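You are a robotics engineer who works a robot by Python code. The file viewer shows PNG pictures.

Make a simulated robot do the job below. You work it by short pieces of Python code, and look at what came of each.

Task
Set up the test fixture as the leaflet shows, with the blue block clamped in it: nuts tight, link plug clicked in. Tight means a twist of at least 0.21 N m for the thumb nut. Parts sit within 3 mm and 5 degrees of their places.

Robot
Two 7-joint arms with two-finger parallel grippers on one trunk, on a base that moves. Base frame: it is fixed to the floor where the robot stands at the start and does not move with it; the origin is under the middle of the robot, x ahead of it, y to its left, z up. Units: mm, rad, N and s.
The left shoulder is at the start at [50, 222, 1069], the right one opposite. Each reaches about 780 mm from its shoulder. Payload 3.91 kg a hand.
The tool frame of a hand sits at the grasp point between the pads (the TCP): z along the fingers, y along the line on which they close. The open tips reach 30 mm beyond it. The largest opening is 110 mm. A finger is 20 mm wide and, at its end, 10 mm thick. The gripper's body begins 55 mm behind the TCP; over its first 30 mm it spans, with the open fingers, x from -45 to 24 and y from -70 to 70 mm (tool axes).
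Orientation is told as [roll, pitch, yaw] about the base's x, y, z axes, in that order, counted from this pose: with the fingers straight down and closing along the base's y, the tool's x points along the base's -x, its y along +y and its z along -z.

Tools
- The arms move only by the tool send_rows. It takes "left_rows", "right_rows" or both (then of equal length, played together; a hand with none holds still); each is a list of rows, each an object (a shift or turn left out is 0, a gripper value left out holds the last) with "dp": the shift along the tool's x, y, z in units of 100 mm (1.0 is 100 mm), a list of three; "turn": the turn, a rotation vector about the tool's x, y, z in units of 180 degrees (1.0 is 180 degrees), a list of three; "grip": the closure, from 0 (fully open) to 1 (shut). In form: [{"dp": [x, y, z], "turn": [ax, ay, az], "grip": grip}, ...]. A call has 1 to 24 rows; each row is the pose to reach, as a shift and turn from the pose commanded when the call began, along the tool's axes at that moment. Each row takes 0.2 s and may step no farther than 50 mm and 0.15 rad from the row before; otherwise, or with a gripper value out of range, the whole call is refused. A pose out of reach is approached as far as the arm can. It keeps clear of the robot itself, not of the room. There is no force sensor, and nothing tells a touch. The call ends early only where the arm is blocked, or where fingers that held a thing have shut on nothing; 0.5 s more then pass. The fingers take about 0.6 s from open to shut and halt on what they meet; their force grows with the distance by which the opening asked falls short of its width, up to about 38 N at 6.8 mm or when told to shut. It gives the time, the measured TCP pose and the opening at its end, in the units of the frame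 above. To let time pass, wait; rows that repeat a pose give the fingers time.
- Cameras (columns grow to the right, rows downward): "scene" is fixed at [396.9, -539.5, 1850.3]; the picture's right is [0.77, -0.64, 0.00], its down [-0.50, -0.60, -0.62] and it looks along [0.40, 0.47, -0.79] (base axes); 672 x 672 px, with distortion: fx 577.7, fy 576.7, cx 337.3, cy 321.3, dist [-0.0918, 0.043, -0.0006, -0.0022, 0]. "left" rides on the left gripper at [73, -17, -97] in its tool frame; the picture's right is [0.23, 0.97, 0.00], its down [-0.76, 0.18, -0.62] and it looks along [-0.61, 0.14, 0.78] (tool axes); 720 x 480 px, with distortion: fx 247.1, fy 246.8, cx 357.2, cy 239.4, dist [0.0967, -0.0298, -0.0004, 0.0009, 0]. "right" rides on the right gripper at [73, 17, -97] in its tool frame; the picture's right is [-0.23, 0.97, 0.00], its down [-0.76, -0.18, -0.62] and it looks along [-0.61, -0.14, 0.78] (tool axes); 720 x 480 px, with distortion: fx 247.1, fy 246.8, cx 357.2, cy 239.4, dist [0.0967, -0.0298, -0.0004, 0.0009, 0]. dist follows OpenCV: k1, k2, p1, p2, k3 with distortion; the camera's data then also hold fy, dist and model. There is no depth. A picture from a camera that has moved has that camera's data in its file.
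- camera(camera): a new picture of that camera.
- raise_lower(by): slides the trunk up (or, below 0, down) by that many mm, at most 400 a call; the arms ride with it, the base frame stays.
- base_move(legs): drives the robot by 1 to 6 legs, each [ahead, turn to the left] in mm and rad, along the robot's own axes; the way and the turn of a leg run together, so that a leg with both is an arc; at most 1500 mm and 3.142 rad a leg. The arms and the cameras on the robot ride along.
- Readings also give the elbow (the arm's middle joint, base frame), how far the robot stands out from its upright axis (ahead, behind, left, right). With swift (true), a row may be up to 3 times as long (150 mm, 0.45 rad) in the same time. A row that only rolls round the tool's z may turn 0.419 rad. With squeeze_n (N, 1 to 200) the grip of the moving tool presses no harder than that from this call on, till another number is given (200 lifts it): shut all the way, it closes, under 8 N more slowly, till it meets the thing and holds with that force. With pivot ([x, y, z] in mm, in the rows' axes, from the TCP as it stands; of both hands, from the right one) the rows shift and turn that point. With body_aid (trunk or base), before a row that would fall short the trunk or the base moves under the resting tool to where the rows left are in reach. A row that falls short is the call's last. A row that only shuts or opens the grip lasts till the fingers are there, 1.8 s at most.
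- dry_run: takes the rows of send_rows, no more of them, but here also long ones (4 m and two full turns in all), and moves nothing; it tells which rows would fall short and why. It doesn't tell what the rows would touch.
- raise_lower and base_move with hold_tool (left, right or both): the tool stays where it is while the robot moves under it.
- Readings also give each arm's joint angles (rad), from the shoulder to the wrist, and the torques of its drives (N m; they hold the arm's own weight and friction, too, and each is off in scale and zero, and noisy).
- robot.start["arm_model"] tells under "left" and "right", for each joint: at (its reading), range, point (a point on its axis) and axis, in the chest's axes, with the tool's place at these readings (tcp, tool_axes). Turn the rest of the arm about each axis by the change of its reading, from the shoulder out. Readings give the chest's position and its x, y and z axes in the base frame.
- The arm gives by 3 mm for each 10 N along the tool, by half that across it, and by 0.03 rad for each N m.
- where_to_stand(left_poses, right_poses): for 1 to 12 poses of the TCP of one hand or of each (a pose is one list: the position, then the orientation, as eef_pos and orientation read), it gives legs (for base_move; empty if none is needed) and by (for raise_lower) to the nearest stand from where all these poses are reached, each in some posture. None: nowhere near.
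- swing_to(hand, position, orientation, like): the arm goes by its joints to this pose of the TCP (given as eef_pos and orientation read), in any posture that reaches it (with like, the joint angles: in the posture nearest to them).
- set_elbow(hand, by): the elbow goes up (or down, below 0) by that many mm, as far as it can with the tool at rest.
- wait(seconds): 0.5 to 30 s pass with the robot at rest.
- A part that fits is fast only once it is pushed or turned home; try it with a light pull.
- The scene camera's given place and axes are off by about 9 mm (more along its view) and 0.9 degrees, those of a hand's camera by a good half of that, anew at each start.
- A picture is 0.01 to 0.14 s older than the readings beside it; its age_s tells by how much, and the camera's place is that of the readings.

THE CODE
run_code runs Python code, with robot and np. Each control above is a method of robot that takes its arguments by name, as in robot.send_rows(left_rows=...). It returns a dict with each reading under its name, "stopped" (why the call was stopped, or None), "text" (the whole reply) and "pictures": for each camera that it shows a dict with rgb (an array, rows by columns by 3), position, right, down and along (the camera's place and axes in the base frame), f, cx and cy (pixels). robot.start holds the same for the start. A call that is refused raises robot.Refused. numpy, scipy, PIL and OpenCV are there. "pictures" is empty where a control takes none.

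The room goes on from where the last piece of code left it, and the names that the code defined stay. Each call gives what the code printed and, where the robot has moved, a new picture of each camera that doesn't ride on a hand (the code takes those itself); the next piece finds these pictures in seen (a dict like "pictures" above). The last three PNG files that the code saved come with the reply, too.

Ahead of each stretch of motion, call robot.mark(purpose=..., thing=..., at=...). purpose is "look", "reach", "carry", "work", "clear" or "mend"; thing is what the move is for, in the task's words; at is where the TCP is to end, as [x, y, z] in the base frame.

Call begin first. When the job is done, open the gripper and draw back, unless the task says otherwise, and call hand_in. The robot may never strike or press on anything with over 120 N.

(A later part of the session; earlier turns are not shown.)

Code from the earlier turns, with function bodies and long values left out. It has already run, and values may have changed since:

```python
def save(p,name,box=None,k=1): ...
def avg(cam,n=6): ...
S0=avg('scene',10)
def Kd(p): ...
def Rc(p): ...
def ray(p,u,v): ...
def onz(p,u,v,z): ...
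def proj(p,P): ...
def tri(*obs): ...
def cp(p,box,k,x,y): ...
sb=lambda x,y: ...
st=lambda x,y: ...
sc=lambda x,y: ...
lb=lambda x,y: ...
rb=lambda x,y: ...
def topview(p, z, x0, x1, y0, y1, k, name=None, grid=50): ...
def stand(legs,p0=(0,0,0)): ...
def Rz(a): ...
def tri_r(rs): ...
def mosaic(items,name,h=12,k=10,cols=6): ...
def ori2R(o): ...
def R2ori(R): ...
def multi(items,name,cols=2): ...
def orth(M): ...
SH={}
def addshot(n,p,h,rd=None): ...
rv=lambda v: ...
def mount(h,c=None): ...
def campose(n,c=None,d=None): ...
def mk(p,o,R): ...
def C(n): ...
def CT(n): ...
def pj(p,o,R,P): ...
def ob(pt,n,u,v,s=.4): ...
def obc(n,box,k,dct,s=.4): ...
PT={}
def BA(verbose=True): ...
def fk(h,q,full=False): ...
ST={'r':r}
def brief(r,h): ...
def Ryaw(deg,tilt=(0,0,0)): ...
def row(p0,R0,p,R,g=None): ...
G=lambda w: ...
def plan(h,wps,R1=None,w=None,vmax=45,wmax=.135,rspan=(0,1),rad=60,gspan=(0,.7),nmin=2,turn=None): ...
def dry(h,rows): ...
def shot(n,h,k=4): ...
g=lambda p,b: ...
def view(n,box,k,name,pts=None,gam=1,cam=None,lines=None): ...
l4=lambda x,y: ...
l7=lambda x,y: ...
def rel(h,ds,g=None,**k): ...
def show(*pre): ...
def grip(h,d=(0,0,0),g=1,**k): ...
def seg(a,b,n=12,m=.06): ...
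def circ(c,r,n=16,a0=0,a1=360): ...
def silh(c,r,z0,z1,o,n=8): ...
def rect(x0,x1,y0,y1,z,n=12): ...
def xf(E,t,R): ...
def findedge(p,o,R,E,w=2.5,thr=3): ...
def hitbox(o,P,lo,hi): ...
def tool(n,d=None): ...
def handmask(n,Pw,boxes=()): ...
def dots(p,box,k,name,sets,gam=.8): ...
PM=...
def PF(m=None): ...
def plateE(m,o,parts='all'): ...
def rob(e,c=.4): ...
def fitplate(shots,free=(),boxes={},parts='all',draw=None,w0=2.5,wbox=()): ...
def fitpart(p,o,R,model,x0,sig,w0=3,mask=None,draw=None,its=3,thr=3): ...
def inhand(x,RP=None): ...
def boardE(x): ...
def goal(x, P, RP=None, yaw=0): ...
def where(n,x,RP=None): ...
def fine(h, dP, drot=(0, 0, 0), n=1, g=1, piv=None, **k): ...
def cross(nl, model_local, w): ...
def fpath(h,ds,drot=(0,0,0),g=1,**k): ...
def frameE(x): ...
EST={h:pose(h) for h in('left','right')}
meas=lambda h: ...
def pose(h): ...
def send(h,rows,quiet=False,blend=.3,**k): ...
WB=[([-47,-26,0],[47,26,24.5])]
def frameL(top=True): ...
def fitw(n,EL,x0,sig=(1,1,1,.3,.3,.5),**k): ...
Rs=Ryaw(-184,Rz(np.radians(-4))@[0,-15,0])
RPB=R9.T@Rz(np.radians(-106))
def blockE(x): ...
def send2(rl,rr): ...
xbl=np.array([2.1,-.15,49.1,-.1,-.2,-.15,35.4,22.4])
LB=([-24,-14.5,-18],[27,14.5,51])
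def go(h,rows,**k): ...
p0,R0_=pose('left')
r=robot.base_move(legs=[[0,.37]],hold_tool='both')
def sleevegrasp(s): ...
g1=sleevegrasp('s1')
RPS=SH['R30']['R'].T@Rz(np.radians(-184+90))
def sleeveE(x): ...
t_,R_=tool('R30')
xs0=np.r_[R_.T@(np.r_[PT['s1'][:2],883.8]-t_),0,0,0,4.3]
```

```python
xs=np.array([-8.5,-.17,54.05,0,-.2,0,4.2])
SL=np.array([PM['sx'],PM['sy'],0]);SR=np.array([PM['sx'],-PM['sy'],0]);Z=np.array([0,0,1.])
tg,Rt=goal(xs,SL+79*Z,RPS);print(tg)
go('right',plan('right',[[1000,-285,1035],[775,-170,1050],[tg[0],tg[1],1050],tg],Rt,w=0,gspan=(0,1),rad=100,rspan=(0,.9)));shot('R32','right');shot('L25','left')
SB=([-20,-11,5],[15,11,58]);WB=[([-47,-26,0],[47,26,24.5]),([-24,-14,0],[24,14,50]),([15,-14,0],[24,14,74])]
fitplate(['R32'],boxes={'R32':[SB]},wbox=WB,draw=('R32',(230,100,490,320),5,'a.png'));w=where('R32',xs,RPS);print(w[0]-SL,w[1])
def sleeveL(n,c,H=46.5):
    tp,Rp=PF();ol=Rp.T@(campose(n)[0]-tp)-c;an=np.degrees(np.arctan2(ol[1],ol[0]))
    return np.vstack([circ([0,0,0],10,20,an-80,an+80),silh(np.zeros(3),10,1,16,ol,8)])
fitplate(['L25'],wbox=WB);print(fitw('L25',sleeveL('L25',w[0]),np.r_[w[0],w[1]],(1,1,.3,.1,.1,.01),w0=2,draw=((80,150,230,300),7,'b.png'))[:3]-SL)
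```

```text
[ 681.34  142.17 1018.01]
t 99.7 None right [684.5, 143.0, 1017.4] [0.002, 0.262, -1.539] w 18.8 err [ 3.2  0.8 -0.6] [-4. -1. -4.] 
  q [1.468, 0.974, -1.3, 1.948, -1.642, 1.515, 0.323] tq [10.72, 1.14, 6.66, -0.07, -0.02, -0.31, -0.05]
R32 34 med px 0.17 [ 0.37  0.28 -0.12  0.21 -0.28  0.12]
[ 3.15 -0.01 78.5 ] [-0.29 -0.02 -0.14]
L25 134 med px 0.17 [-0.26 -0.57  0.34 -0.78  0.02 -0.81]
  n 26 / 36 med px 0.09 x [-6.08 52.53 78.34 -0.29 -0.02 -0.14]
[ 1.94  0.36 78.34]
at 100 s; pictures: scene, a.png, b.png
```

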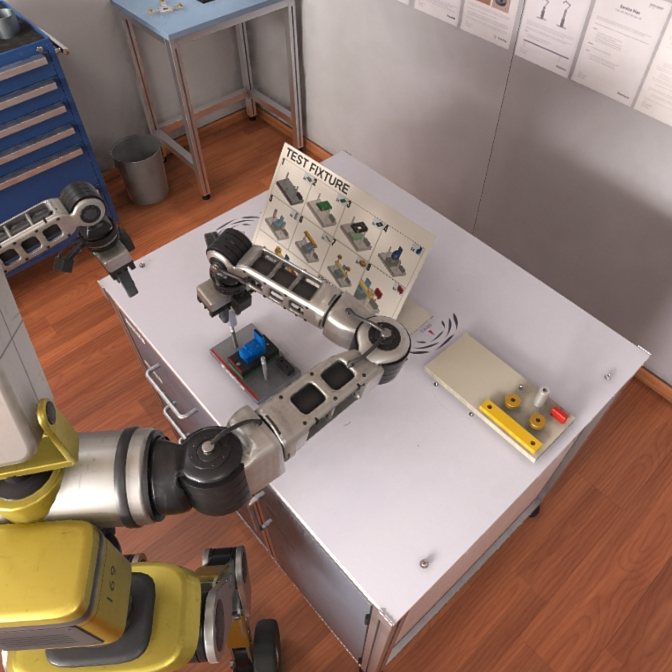

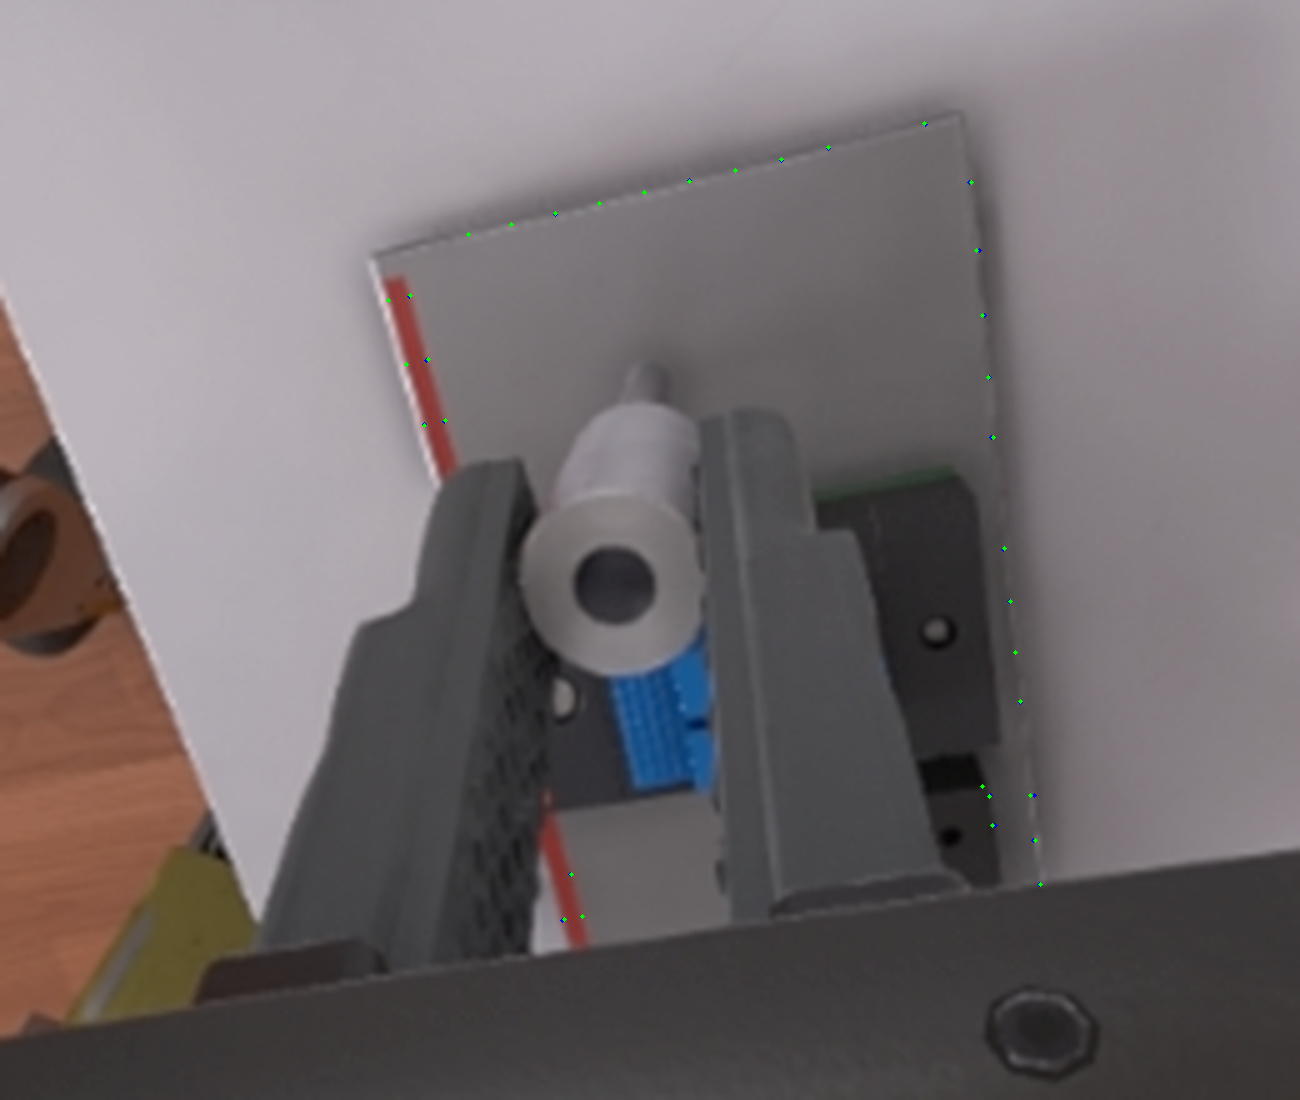

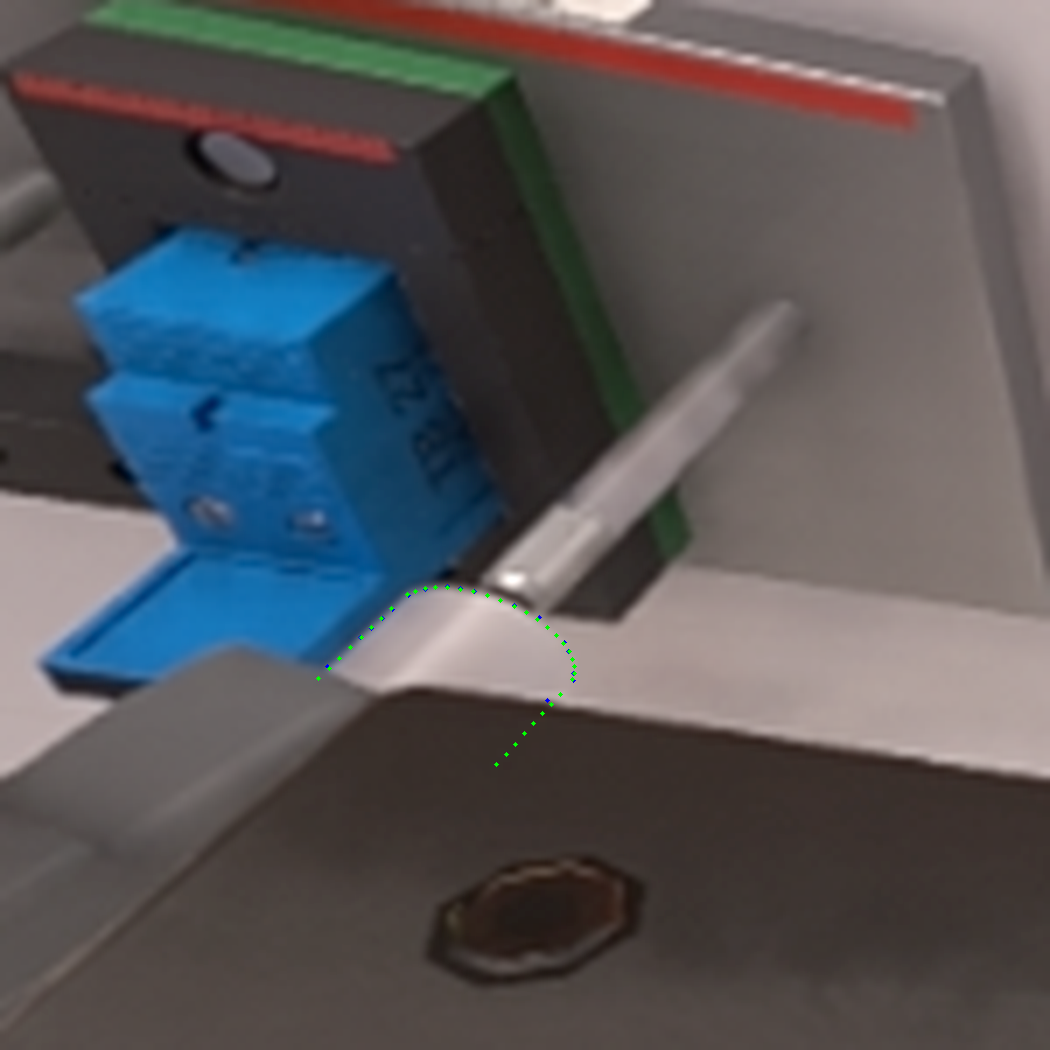

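```python
cnt=[33]
def msleeve(S,left=True):
    n='R%d'%cnt[0];nl='L%d'%cnt[0];cnt[0]+=1;shot(n,'right')
    fitplate([n],boxes={n:[SB]},wbox=WB);x=fitpart(SH[n]['p'],*mount('right'),sleeveE,xs,[1,1,.4,.2,.2,.01,1],w0=3,its=4);w=where(n,xs,RPS);print('RIGHT',w[0]-S,w[1])
    if left:
        shot(nl,'left');fitplate([nl],wbox=WB);print('LEFT',fitw(nl,sleeveL(nl,w[0]),np.r_[w[0],w[1]],(1,1,1,.1,.1,.01),w0=2,draw=((0,130,230,300),5,'b.png'))[:3]-S)
    return w[0]-S
fpath('right',[[-2.8,.1,-3],[-2.8,.1,-5]]);msleeve(SL)
```

```text
t 100.6 None right [679.9, 142.5, 1013.4] [0.002, 0.262, -1.539] w 18.8 err [0.4 0.1 0.6] [-2. -0. -3.] 
  q [1.461, 0.972, -1.306, 1.958, -1.651, 1.508, 0.333] tq [9.73, 1.41, 6.58, -0.07, -0.11, -0.29, -0.03]
R33 35 med px 0.16 [ 0.44  0.23  0.01  0.18 -0.34  0.05]
  n 54 / 60 med px 0.08 x [-8.44 -0.26 54.25  0.04 -0.2   0.    4.19]
RIGHT [-0.15  0.45 74.19] [-0.16 -0.07 -0.15]
L33 121 med px 0.19 [-0.26 -0.54  0.33 -0.94 -0.07 -0.75]
  n 32 / 36 med px 0.09 x [-8.69 52.69 73.7  -0.16 -0.07 -0.15]
LEFT [-0.67  0.51 73.7 ]
at 101 s; pictures: scene, b.png
```

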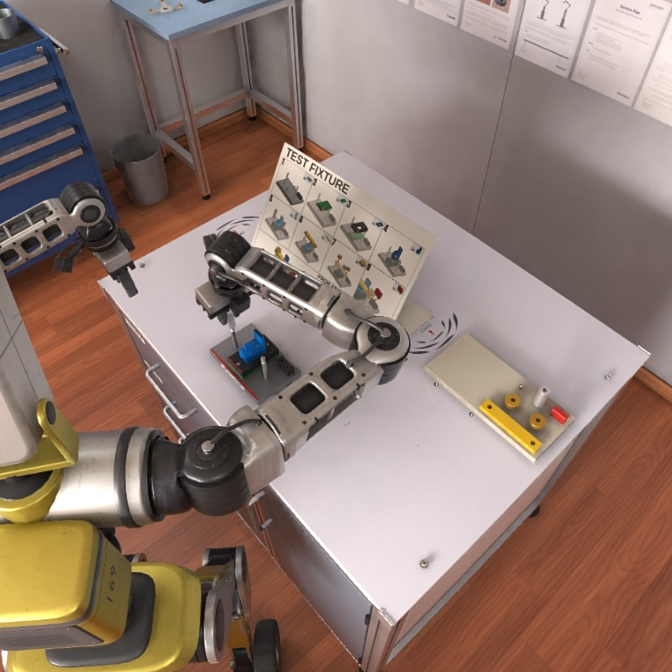

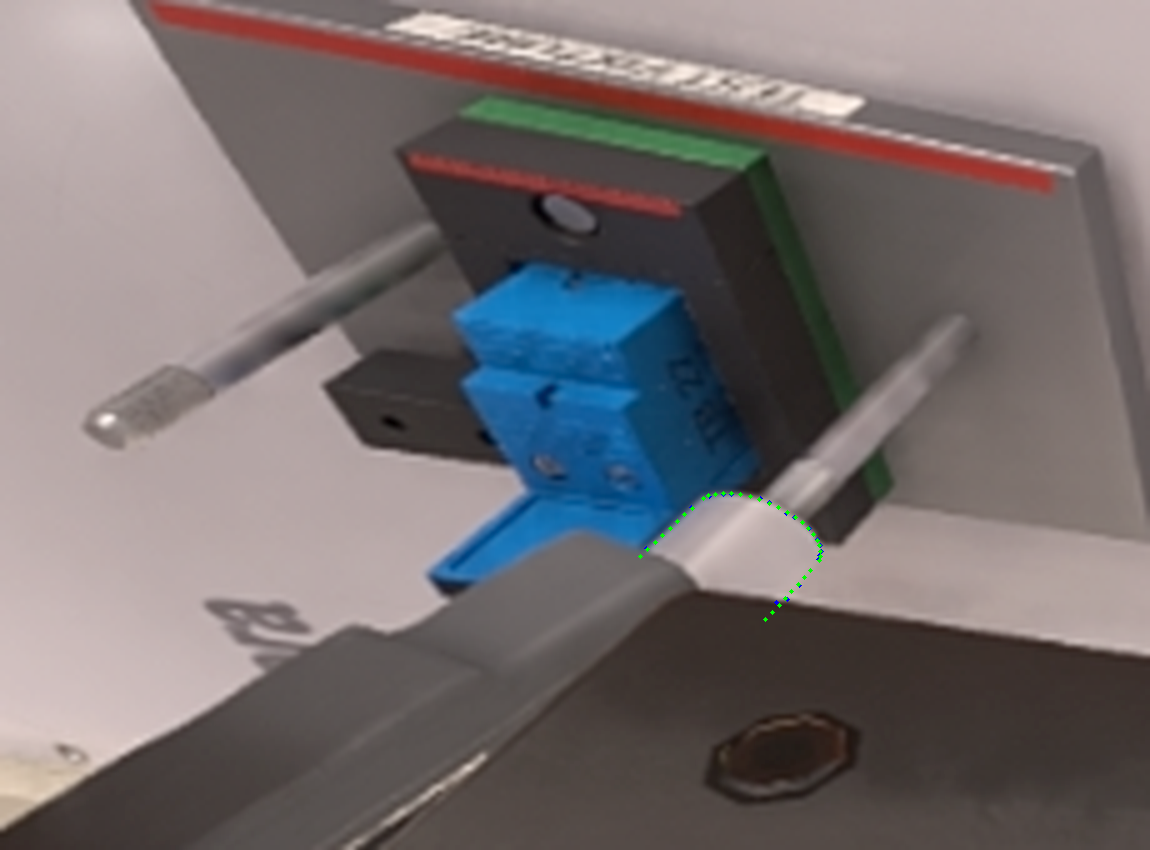

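```python
fpath('right',[[.3,-.4,-2],[.3,-.4,-4],[.3,-.4,-6],[.3,-.4,-8]]);msleeve(SL)
```

```text
t 101.8 None right [680.6, 143.7, 1004.9] [0.003, 0.262, -1.539] w 18.8 err [ 0.7  1.6 -0.1] [-2. -1. -2.] 
  q [1.443, 0.972, -1.312, 1.96, -1.669, 1.494, 0.335] tq [10.52, -0.4, 6.13, 0.02, 0.07, -0.39, 0.01]
R34 36 med px 0.18 [ 0.16  0.11  0.21  0.02 -0.14 -0.01]
  n 54 / 60 med px 0.09 x [-8.45 -0.24 54.25  0.02 -0.2   0.    4.16]
RIGHT [-0.25  0.65 66.18] [-0.24 -0.07 -0.2 ]
L34 118 med px 0.18 [-0.27 -0.58  0.33 -0.98 -0.01 -0.78]
  n 35 / 36 med px 0.12 x [-8.87 52.65 65.49 -0.24 -0.07 -0.2 ]
LEFT [-0.84  0.48 65.49]
at 102 s; pictures: scene, b.png
```

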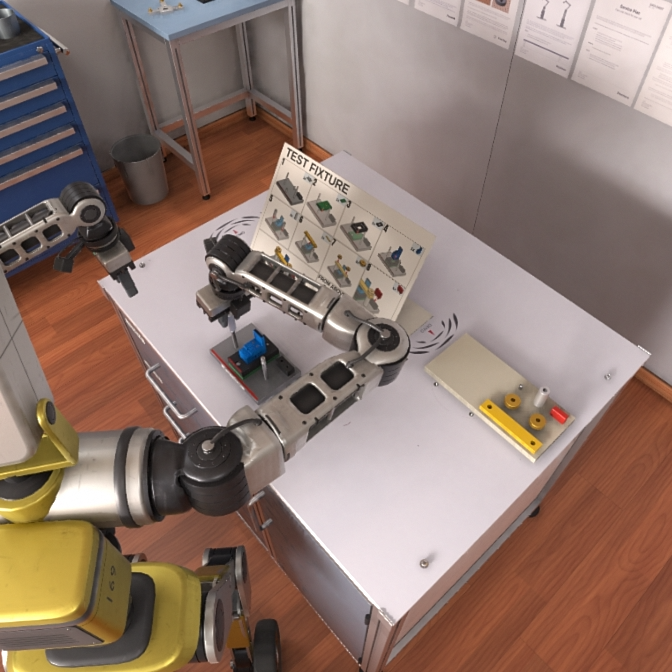

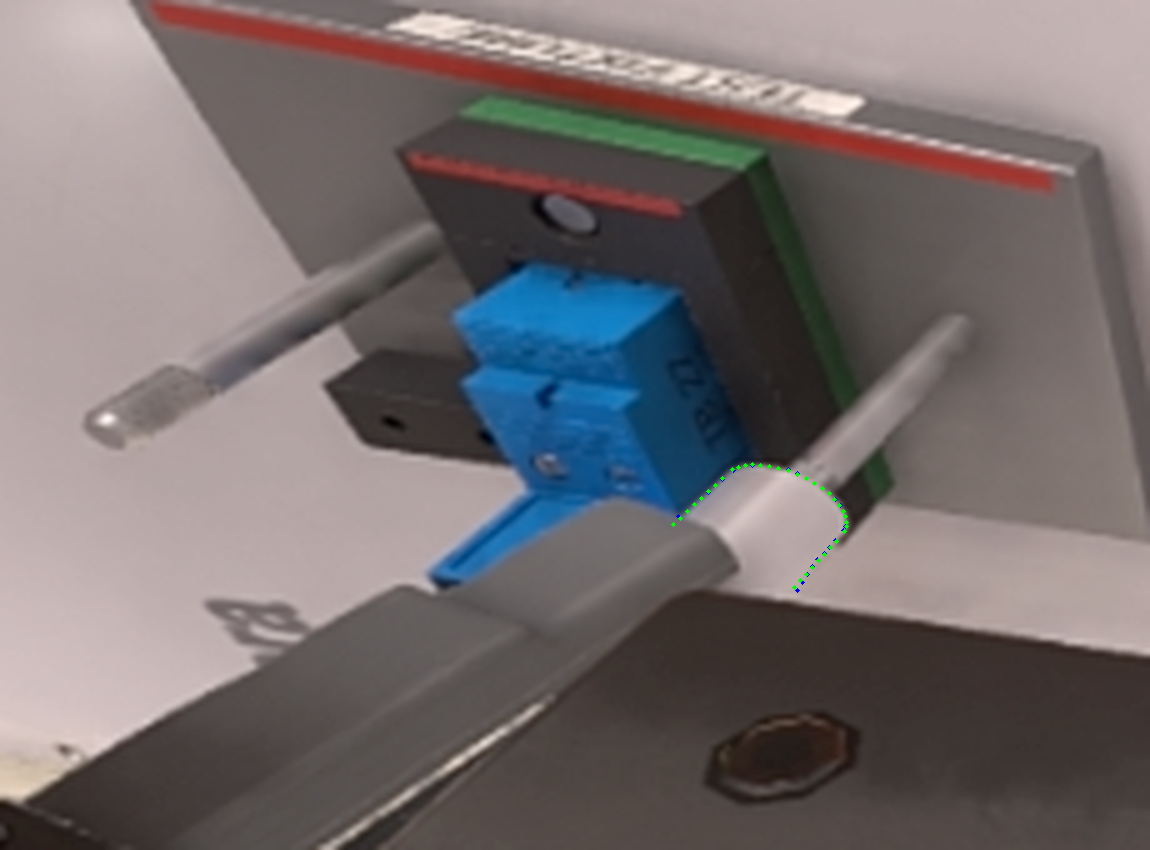

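```python
z0=meas('right')[0][2]
r=fpath('right',[[0,0,-d] for d in(5,12,20,28,36)])
if z0-r['right_eef_pos'][2]>34:
    fpath('right',[[0,0,-d] for d in(8,16,23,27.5,30)])
msleeve(SL)
```

```text
t 103.1 None right [678.5, 142.8, 968.5] [0.004, 0.267, -1.539] w 18.8 err [-1.6  0.2 -0.5] [ 4. -2. -2.] 
  q [1.37, 0.983, -1.346, 1.972, -1.744, 1.415, 0.339] tq [8.93, -0.18, 6.2, 1.35, 0.56, -0.53, -0.02]
t 104.3 None right [680.1, 142.8, 940.9] [0.002, 0.264, -1.54] w 18.8 err [0.5 0.2 2.1] [-0.  1. -2.] 
  q [1.311, 0.981, -1.372, 1.96, -1.798, 1.356, 0.333] tq [7.39, -0.68, 4.79, 0.8, 0.23, -0.69, -0.1]
R35 43 med px 0.15 [ 1.07  0.18 -0.12  0.26  0.01 -0.06]
  n 44 / 60 med px 0.22 x [-8.5  -0.22 54.23  0.09 -0.39  0.    4.32]
RIGHT [-0.3   0.42  1.51] [-0.01  0.   -0.3 ]
L35 92 med px 0.18 [-0.46 -0.45  0.35 -0.94  0.13 -1.  ]
  n 33 / 36 med px 0.09 x [-8.77 52.31  1.27 -0.01 -0.   -0.3 ]
LEFT [-0.75  0.13  1.27]
at 104 s; pictures: scene, b.png
```

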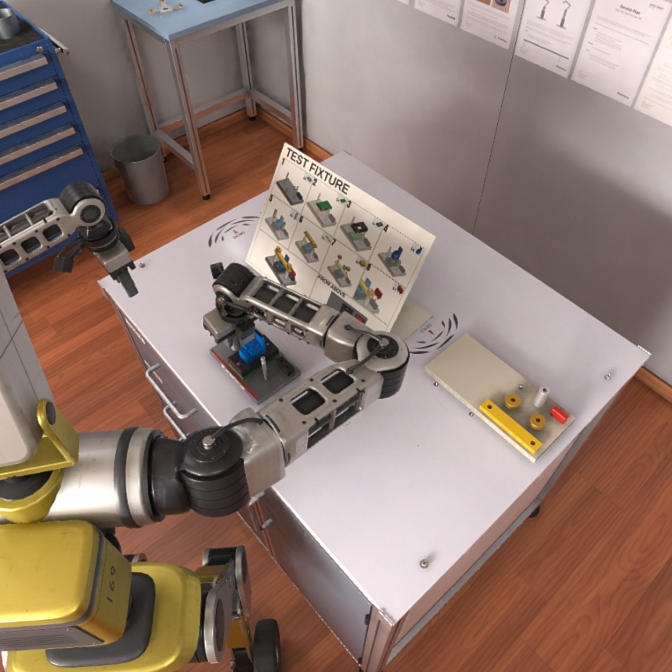

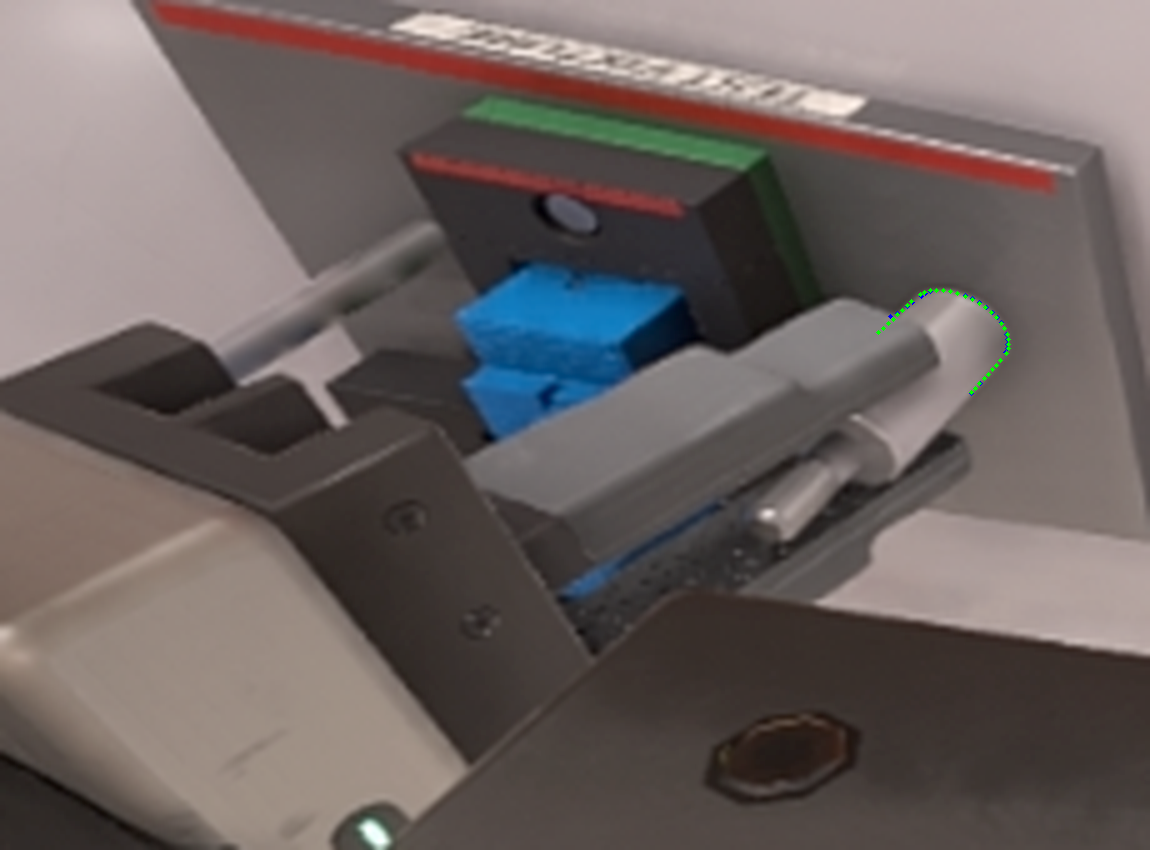

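```python
robot.mark(purpose='clear',thing='first sleeve',at=[680,143,1015])
grip('right',g=G(31));p0,_=pose('right')
BA(False);g2=sleevegrasp('s2');print(g2)
robot.mark(purpose='reach',thing='second sleeve',at=g2.tolist())
go('right',plan('right',[p0+[0,0,105],[775,-170,1040],g2+[-10,0,70],g2+[0,0,32]],Rs,rad=100,rspan=(.14,.95)));shot('R36','right');shot('L36','left')
view('R36',(250,100,500,300),4,'a.png',{k:PT[k] for k in('s2','n1','n2','rBL','rBR')},.8,lines=[circ(PT['s2'],r_,41,0,359.9)[:,:3] for r_ in(10,4.3)]);view('L36',(0,110,260,280),4,'b.png');
```

```text
t 104.9 None right [679.3, 144.4, 938.0] [0.002, 0.264, -1.539] w 30.5 err [-0.5  1.7 -1.5] [-0.  0. -0.] 
  q [1.307, 0.977, -1.375, 1.96, -1.803, 1.354, 0.337] tq [9.96, 1.85, 6.62, 0.64, -0.1, -0.32, -0.06]
rms 0.49653655079618336
scene [ -4.16  -0.61   1.16 -13.81   7.19   0.06]
left [-3.8   1.79 -0.25 -6.13  7.27  3.63]
right [-2.28  1.28  0.65 -0.39  0.76  8.86]
[1052.52 -342.54  939.32]
t 109.2 None right [1052.2, -342.5, 970.7] [0.003, 0.26, 3.075] w 30.5 err [-0.3  0.  -0.6] [-3.  2.  2.] 
  q [1.33, 1.625, -1.388, 0.801, -1.578, 1.286, 0.216] tq [3.4, 4.53, 4.77, -0.48, -0.14, -0.33, 0.0]
at 109 s; pictures: scene, a.png, b.png
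```

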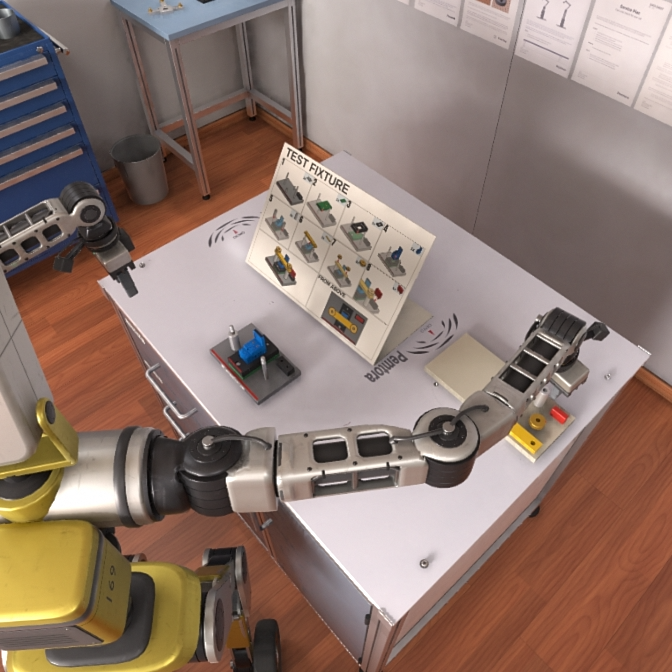

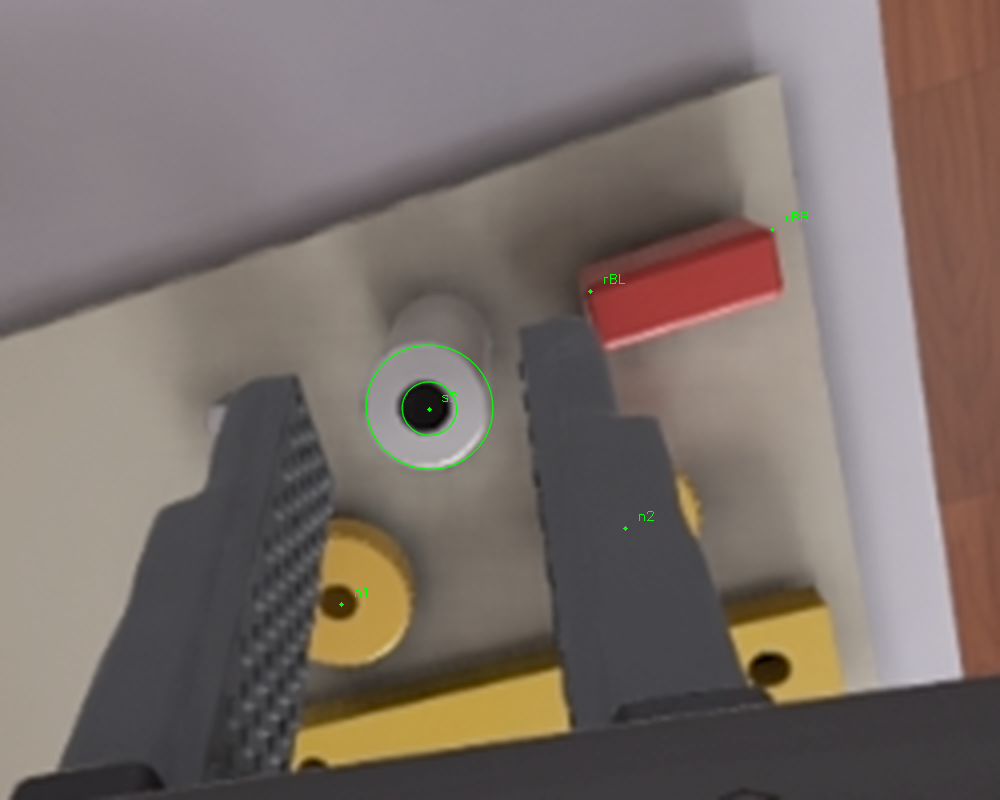

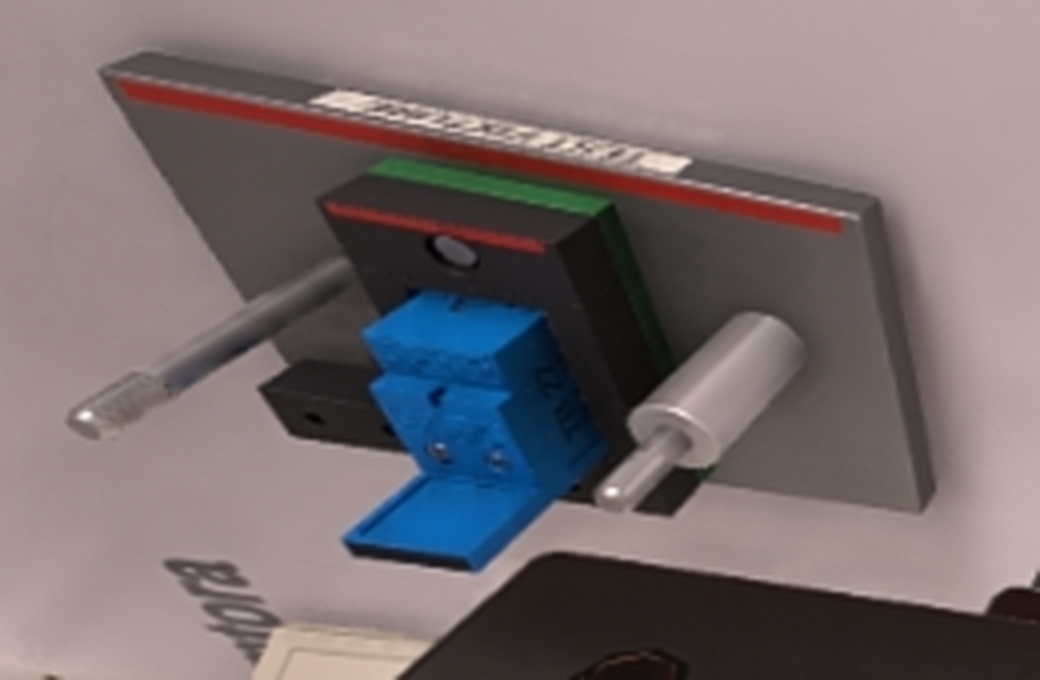

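```python
obc('R36',(250,100),4,dict(s2=(426,406),n1=(338,602),yH2=(769,668),rBL=(590,291),rBR=(774,229),rFL=(605,350),rFR=(784,292)))
def platepose(p,wb,update=False):
    addshot('Sx',p,'scene');old=dict(PM);fitplate(['Sx'],free=['x','y','yaw'],wbox=wb,parts=['rim','stripe','sock']);new=np.array([PM[k] for k in('x','y','yaw')])
    if not update: PM.update(old)
    return new
print(platepose(S0,WB),platepose(avg('scene'),WB))
go('right',plan('right',[g2+[.5,.3,-.5]],Rs,vmax=16))
grip('right');shot('R37','right')
robot.mark(purpose='carry',thing='second sleeve',at=[684,38,940])
rel('right',[[0,0,4],[0,0,14],[0,0,30],[-4,1,50]],g=1);shot('R38','right')
RPS=SH['R37']['R'].T@Rz(np.radians(-184+90))
t_,R_=tool('R37');xs0=np.r_[R_.T@(np.r_[PT['s2'][:2],883.8]-t_),0,0,0,4.3];xs0[1]=-.3
for n in('R37','R38'): xs=fitpart(SH[n]['p'],*mount('right'),sleeveE,xs0,[1,1,.4,.2,.2,.01,1],w0=3,its=4,draw=((310,130,410,240),6,'a.png'))
assert ST['r']['right_grip_width']>17
tg,Rt=goal(xs,SR+79*Z,RPS);print(tg)
go('right',plan('right',[[1000,-325,1035],[765,-170,1050],[tg[0],tg[1],1050],tg],Rt,w=0,gspan=(0,1),rad=100,rspan=(0,.9)));cnt[0]=39;e=msleeve(SR)
```

```text
Sx 73 med px 0.08 [0. 0. 0. 0. 0. 0.]
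Sx 55 med px 0.16 [0. 0. 0. 0. 0. 0.]
[690.74  95.85   1.83] [689.92  95.73   1.93]
t 110.4 None right [1053.5, -341.5, 937.8] [0.003, 0.26, 3.075] w 30.5 err [ 0.5  0.7 -1. ] [-3.  2.  2.] 
  q [1.257, 1.606, -1.468, 0.782, -1.468, 1.176, 0.211] tq [3.54, 5.64, 4.44, -0.87, 0.06, -0.3, -0.03]
t 110.9 None right [1053.5, -341.6, 937.6] [0.003, 0.26, 3.075] w 18.7 err [ 0.3  0.4 -0.9] [-2.  1.  2.] 
  q [1.255, 1.606, -1.468, 0.782, -1.468, 1.175, 0.211] tq [3.93, 5.55, 4.34, -1.26, -0.02, -0.26, -0.02]
t 112.2 None right [1049.1, -341.6, 986.7] [0.003, 0.26, 3.075] w 18.7 err [-0.2 -0.7 -1.5] [-1.  1.  1.] 
  q [1.332, 1.644, -1.319, 0.843, -1.628, 1.339, 0.237] tq [3.11, 3.81, 4.84, -0.8, 0.04, -0.31, -0.06]
  n 56 / 60 med px 0.07 x [-9.75 -0.25 53.27  0.05 -0.18  0.    4.15]
  n 54 / 60 med px 0.07 x [-9.75 -0.27 53.26  0.06 -0.18  0.    4.23]
[ 684.58   39.47 1017.6 ]
t 115.8 None right [686.8, 38.9, 1017.9] [0.007, 0.267, -1.537] w 18.7 err [ 2.2 -0.6  0.3] [ 5. -4. -2.] 
  q [1.417, 1.353, -1.255, 2.255, -1.567, 1.464, 0.262] tq [6.96, 1.91, 5.8, -0.26, -0.06, -0.26, 0.0]
R39 66 med px 0.17 [ 0.22 -0.04 -0.35 -0.15 -0.21 -0.57]
  n 54 / 60 med px 0.14 x [-9.71 -0.31 53.37  0.09 -0.18  0.    4.21]
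RIGHT [ 2.98 -0.64 78.85] [ 0.25 -0.26 -0.16]
L39 126 med px 0.17 [-0.43 -0.48  0.13 -0.81  0.1  -0.86]
  n 23 / 36 med px 0.16 x [ -5.24 -52.95  78.68   0.25  -0.26  -0.16]
LEFT [ 2.79 -0.78 78.68]
at 116 s; pictures: scene, a.png, b.png
```

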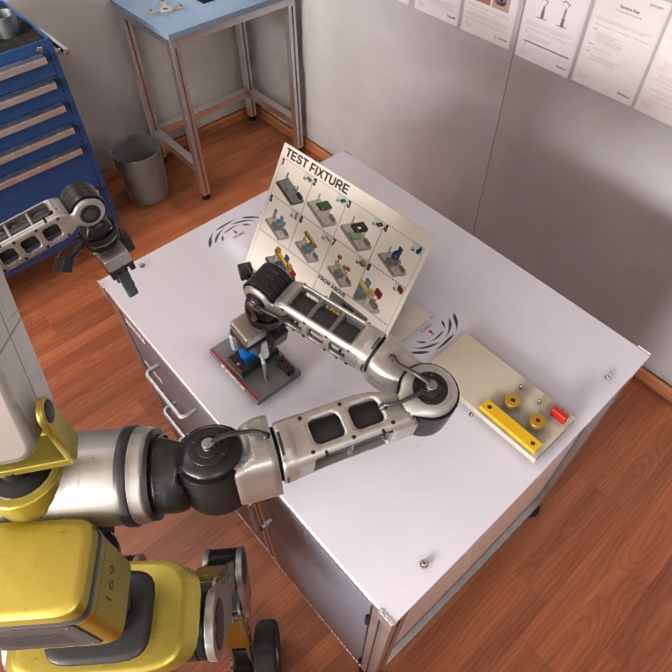

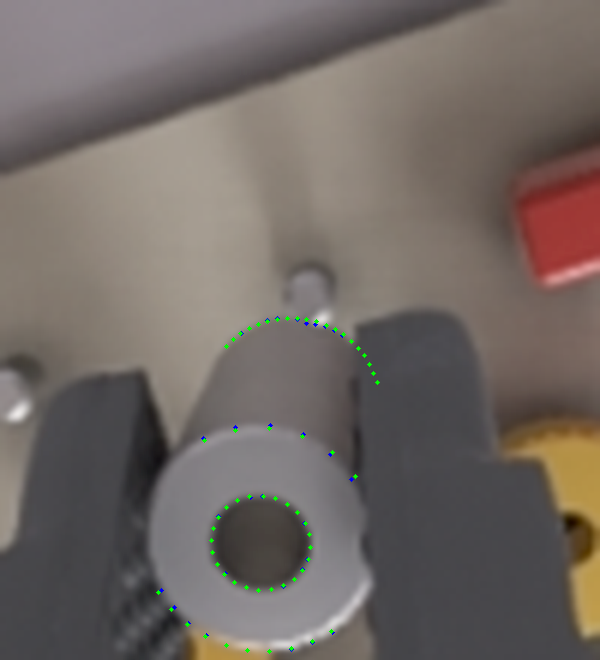

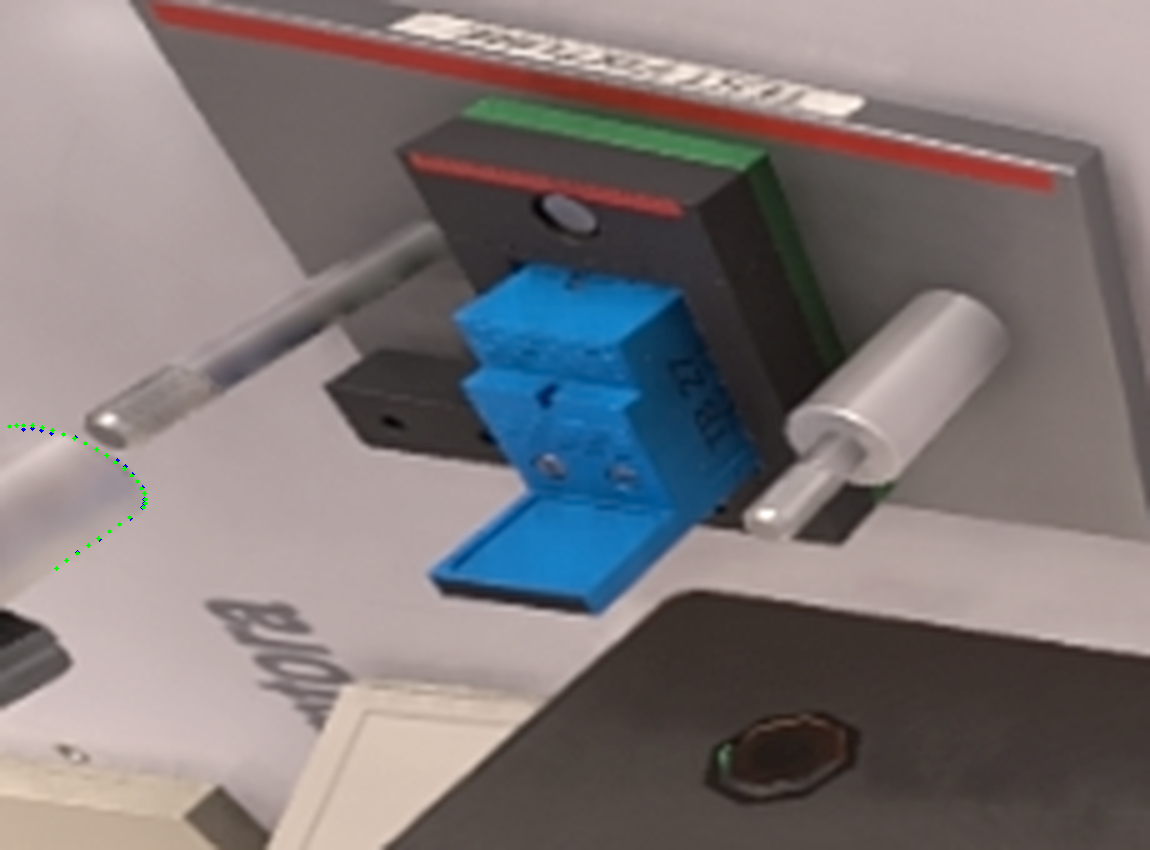

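```python
fpath('right',[[-2.9,.7,-3],[-2.9,.7,-5]]);e=msleeve(SR)
if np.hypot(*e[:2])<1.2:
    c_=[-e[0],-e[1]+.1];fpath('right',[c_+[-d] for d in(1.5,3.5,6,8.5)]);e=msleeve(SR)
```

```text
t 116.5 None right [683.1, 39.7, 1012.6] [0.008, 0.265, -1.539] w 18.7 err [ 0.8 -0.2 -0.1] [ 1. -4. -4.] 
  q [1.41, 1.349, -1.26, 2.265, -1.58, 1.457, 0.278] tq [6.64, 1.73, 5.54, -0.34, -0.08, -0.29, -0.08]
R40 62 med px 0.18 [ 0.3  -0.6   0.17 -0.33 -0.31 -0.17]
  n 56 / 60 med px 0.14 x [-9.67 -0.27 53.35  0.05 -0.16  0.    4.21]
RIGHT [-0.84 -0.14 74.3 ] [ 0.17 -0.22 -0.19]
L40 118 med px 0.17 [-0.45 -0.43  0.25 -0.79  0.08 -0.78]
  n 22 / 36 med px 0.16 x [ -8.77 -52.58  74.76   0.17  -0.21  -0.19]
LEFT [-0.75 -0.41 74.76]
t 117.6 None right [684.7, 39.8, 1005.0] [0.007, 0.267, -1.538] w 18.7 err [ 1.3 -0.3  0.8] [ 3. -1. -1.] 
  q [1.389, 1.349, -1.272, 2.265, -1.602, 1.435, 0.276] tq [6.34, 1.89, 5.86, -0.24, -0.09, -0.27, -0.04]
R41 58 med px 0.14 [-0.44 -0.03 -0.1  -0.06  0.16  0.  ]
  n 55 / 60 med px 0.15 x [-9.66 -0.27 53.34  0.06 -0.13  0.    4.17]
RIGHT [ 0.05  0.73 66.51] [ 0.25 -0.23 -0.14]
L41 113 med px 0.2 [-0.53 -0.43  0.29 -0.8   0.1  -0.96]
  n 30 / 36 med px 0.16 x [ -7.97 -51.75  66.6    0.24  -0.23  -0.14]
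LEFT [ 0.06  0.42 66.6 ]
at 118 s; pictures: scene, b.png
```

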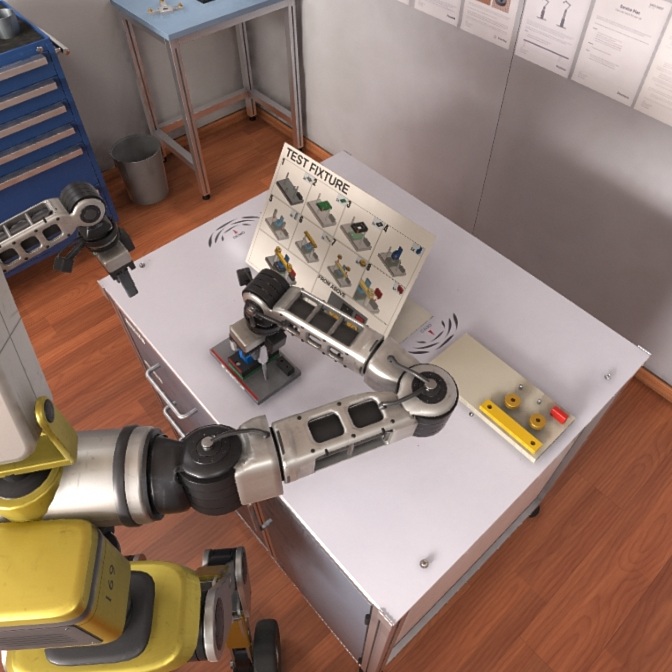

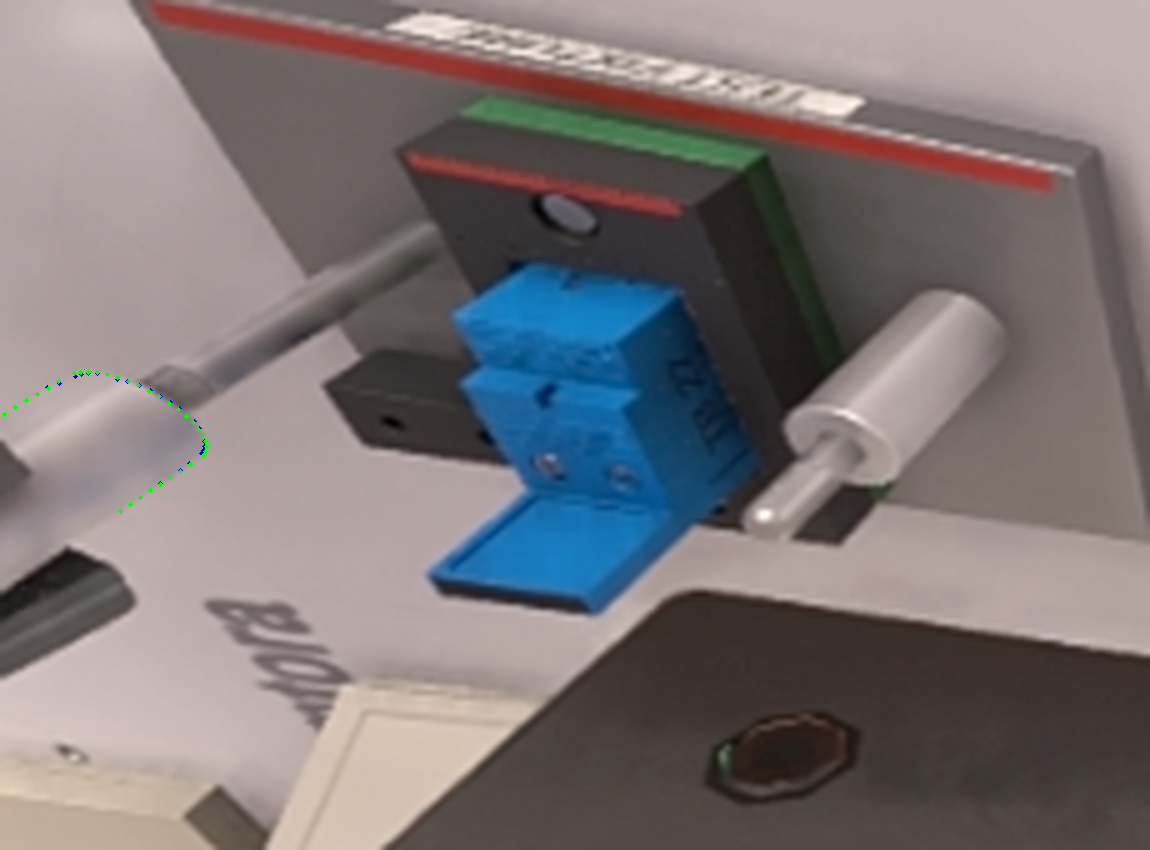

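```python
fpath('right',[[0,-.3,-d] for d in(5,12,21,30,39,48,56,62,66)],[-.1,.1,0]);e=msleeve(SR,False)
assert e[2]<3
robot.mark(purpose='clear',thing='second sleeve',at=[684,40,1015])
grip('right',g=G(30));p0,_=pose('right')
BA(False);show('y','n','r')
yc=(PT['yH1']+PT['yH2'])/2;yd=PT['yH1']-PT['yH2'];yd[2]=0;yd/=np.linalg.norm(yd);yy=np.degrees(np.arctan2(-yd[0],yd[1]));gb=yc-27*yd;gb[2]=916;print(gb,yy)
robot.mark(purpose='reach',thing='yellow bar',at=gb.tolist())
go('right',plan('right',[p0+[0,0,100],[765,-170,1030],gb+[0,0,85],gb+[0,0,24]],Ryaw(yy-90),rad=100,rspan=(.14,.9)));shot('R43','right');shot('L43','left')
view('R43',(230,0,490,280),4.5,'a.png',{k:PT[k] for k in PT if k[0] in 'ynr'},.8);view('L43',(0,110,260,280),4,'b.png');
```

```text
t 119.8 None right [682.8, 41.2, 939.9] [0.007, 0.267, -1.538] w 18.7 err [-1.   1.5  1.5] [ 4. -3. -1.] 
  q [1.236, 1.349, -1.361, 2.258, -1.782, 1.271, 0.279] tq [6.27, 2.21, 5.43, 0.4, -0.13, -0.3, 0.03]
R42 64 med px 0.18 [ 0.66 -1.02 -0.37 -0.15 -0.01 -0.58]
  n 36 / 60 med px 0.19 x [-9.66 -0.48 53.36  0.05 -0.24  0.    3.52]
RIGHT [-0.13  0.76  1.  ] [ 0.25 -0.21 -0.16]
t 120.3 None right [682.9, 41.3, 939.7] [0.007, 0.267, -1.538] w 29.6 err [-0.6  1.1  0.8] [ 3. -2. -1.] 
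  q [1.236, 1.349, -1.361, 2.258, -1.782, 1.271, 0.279] tq [6.55, 2.61, 5.63, 0.42, -0.04, -0.25, -0.02]
rms 0.499191531457486
scene [ -4.11  -0.59   1.24 -13.78   7.2    0.17]
left [-3.8   1.78 -0.25 -6.08  7.2   3.72]
right [-2.27  1.3   0.64 -0.27  0.65  9.01]
yH1 [ 971.61 -288.51  893.1 ]; yH2 [ 974.75 -392.49  893.02]; yBL [ 983.16 -274.49  892.97]; yBR [ 987.59 -405.38  893.02]; n1 [1014.64 -309.23  898.46]; n2 [1016.64 -369.19  898.49]; rBL [1063.83 -372.11  904.73]; rBR [1065.2  -402.76  904.78]; yFL [ 959.5  -275.21  893.02]; yFR [ 963.39 -406.73  893.06]; rFL [1053.09 -372.72  904.76]; rFR [1054.65 -403.19  904.79]; 
[ 973.99 -367.49  916.  ] 1.7267212754887635
t 123.9 None right [973.9, -368.8, 939.6] [-0.001, 0.0, -1.538] w 29.6 err [-0.1 -1.3 -0.4] [-0.  1.  3.] 
  q [1.358, 1.77, -1.567, 0.974, -1.419, 1.428, -1.445] tq [1.65, 4.05, 5.4, -1.03, -0.04, -0.13, -0.01]
at 124 s; pictures: scene, a.png, b.png
```

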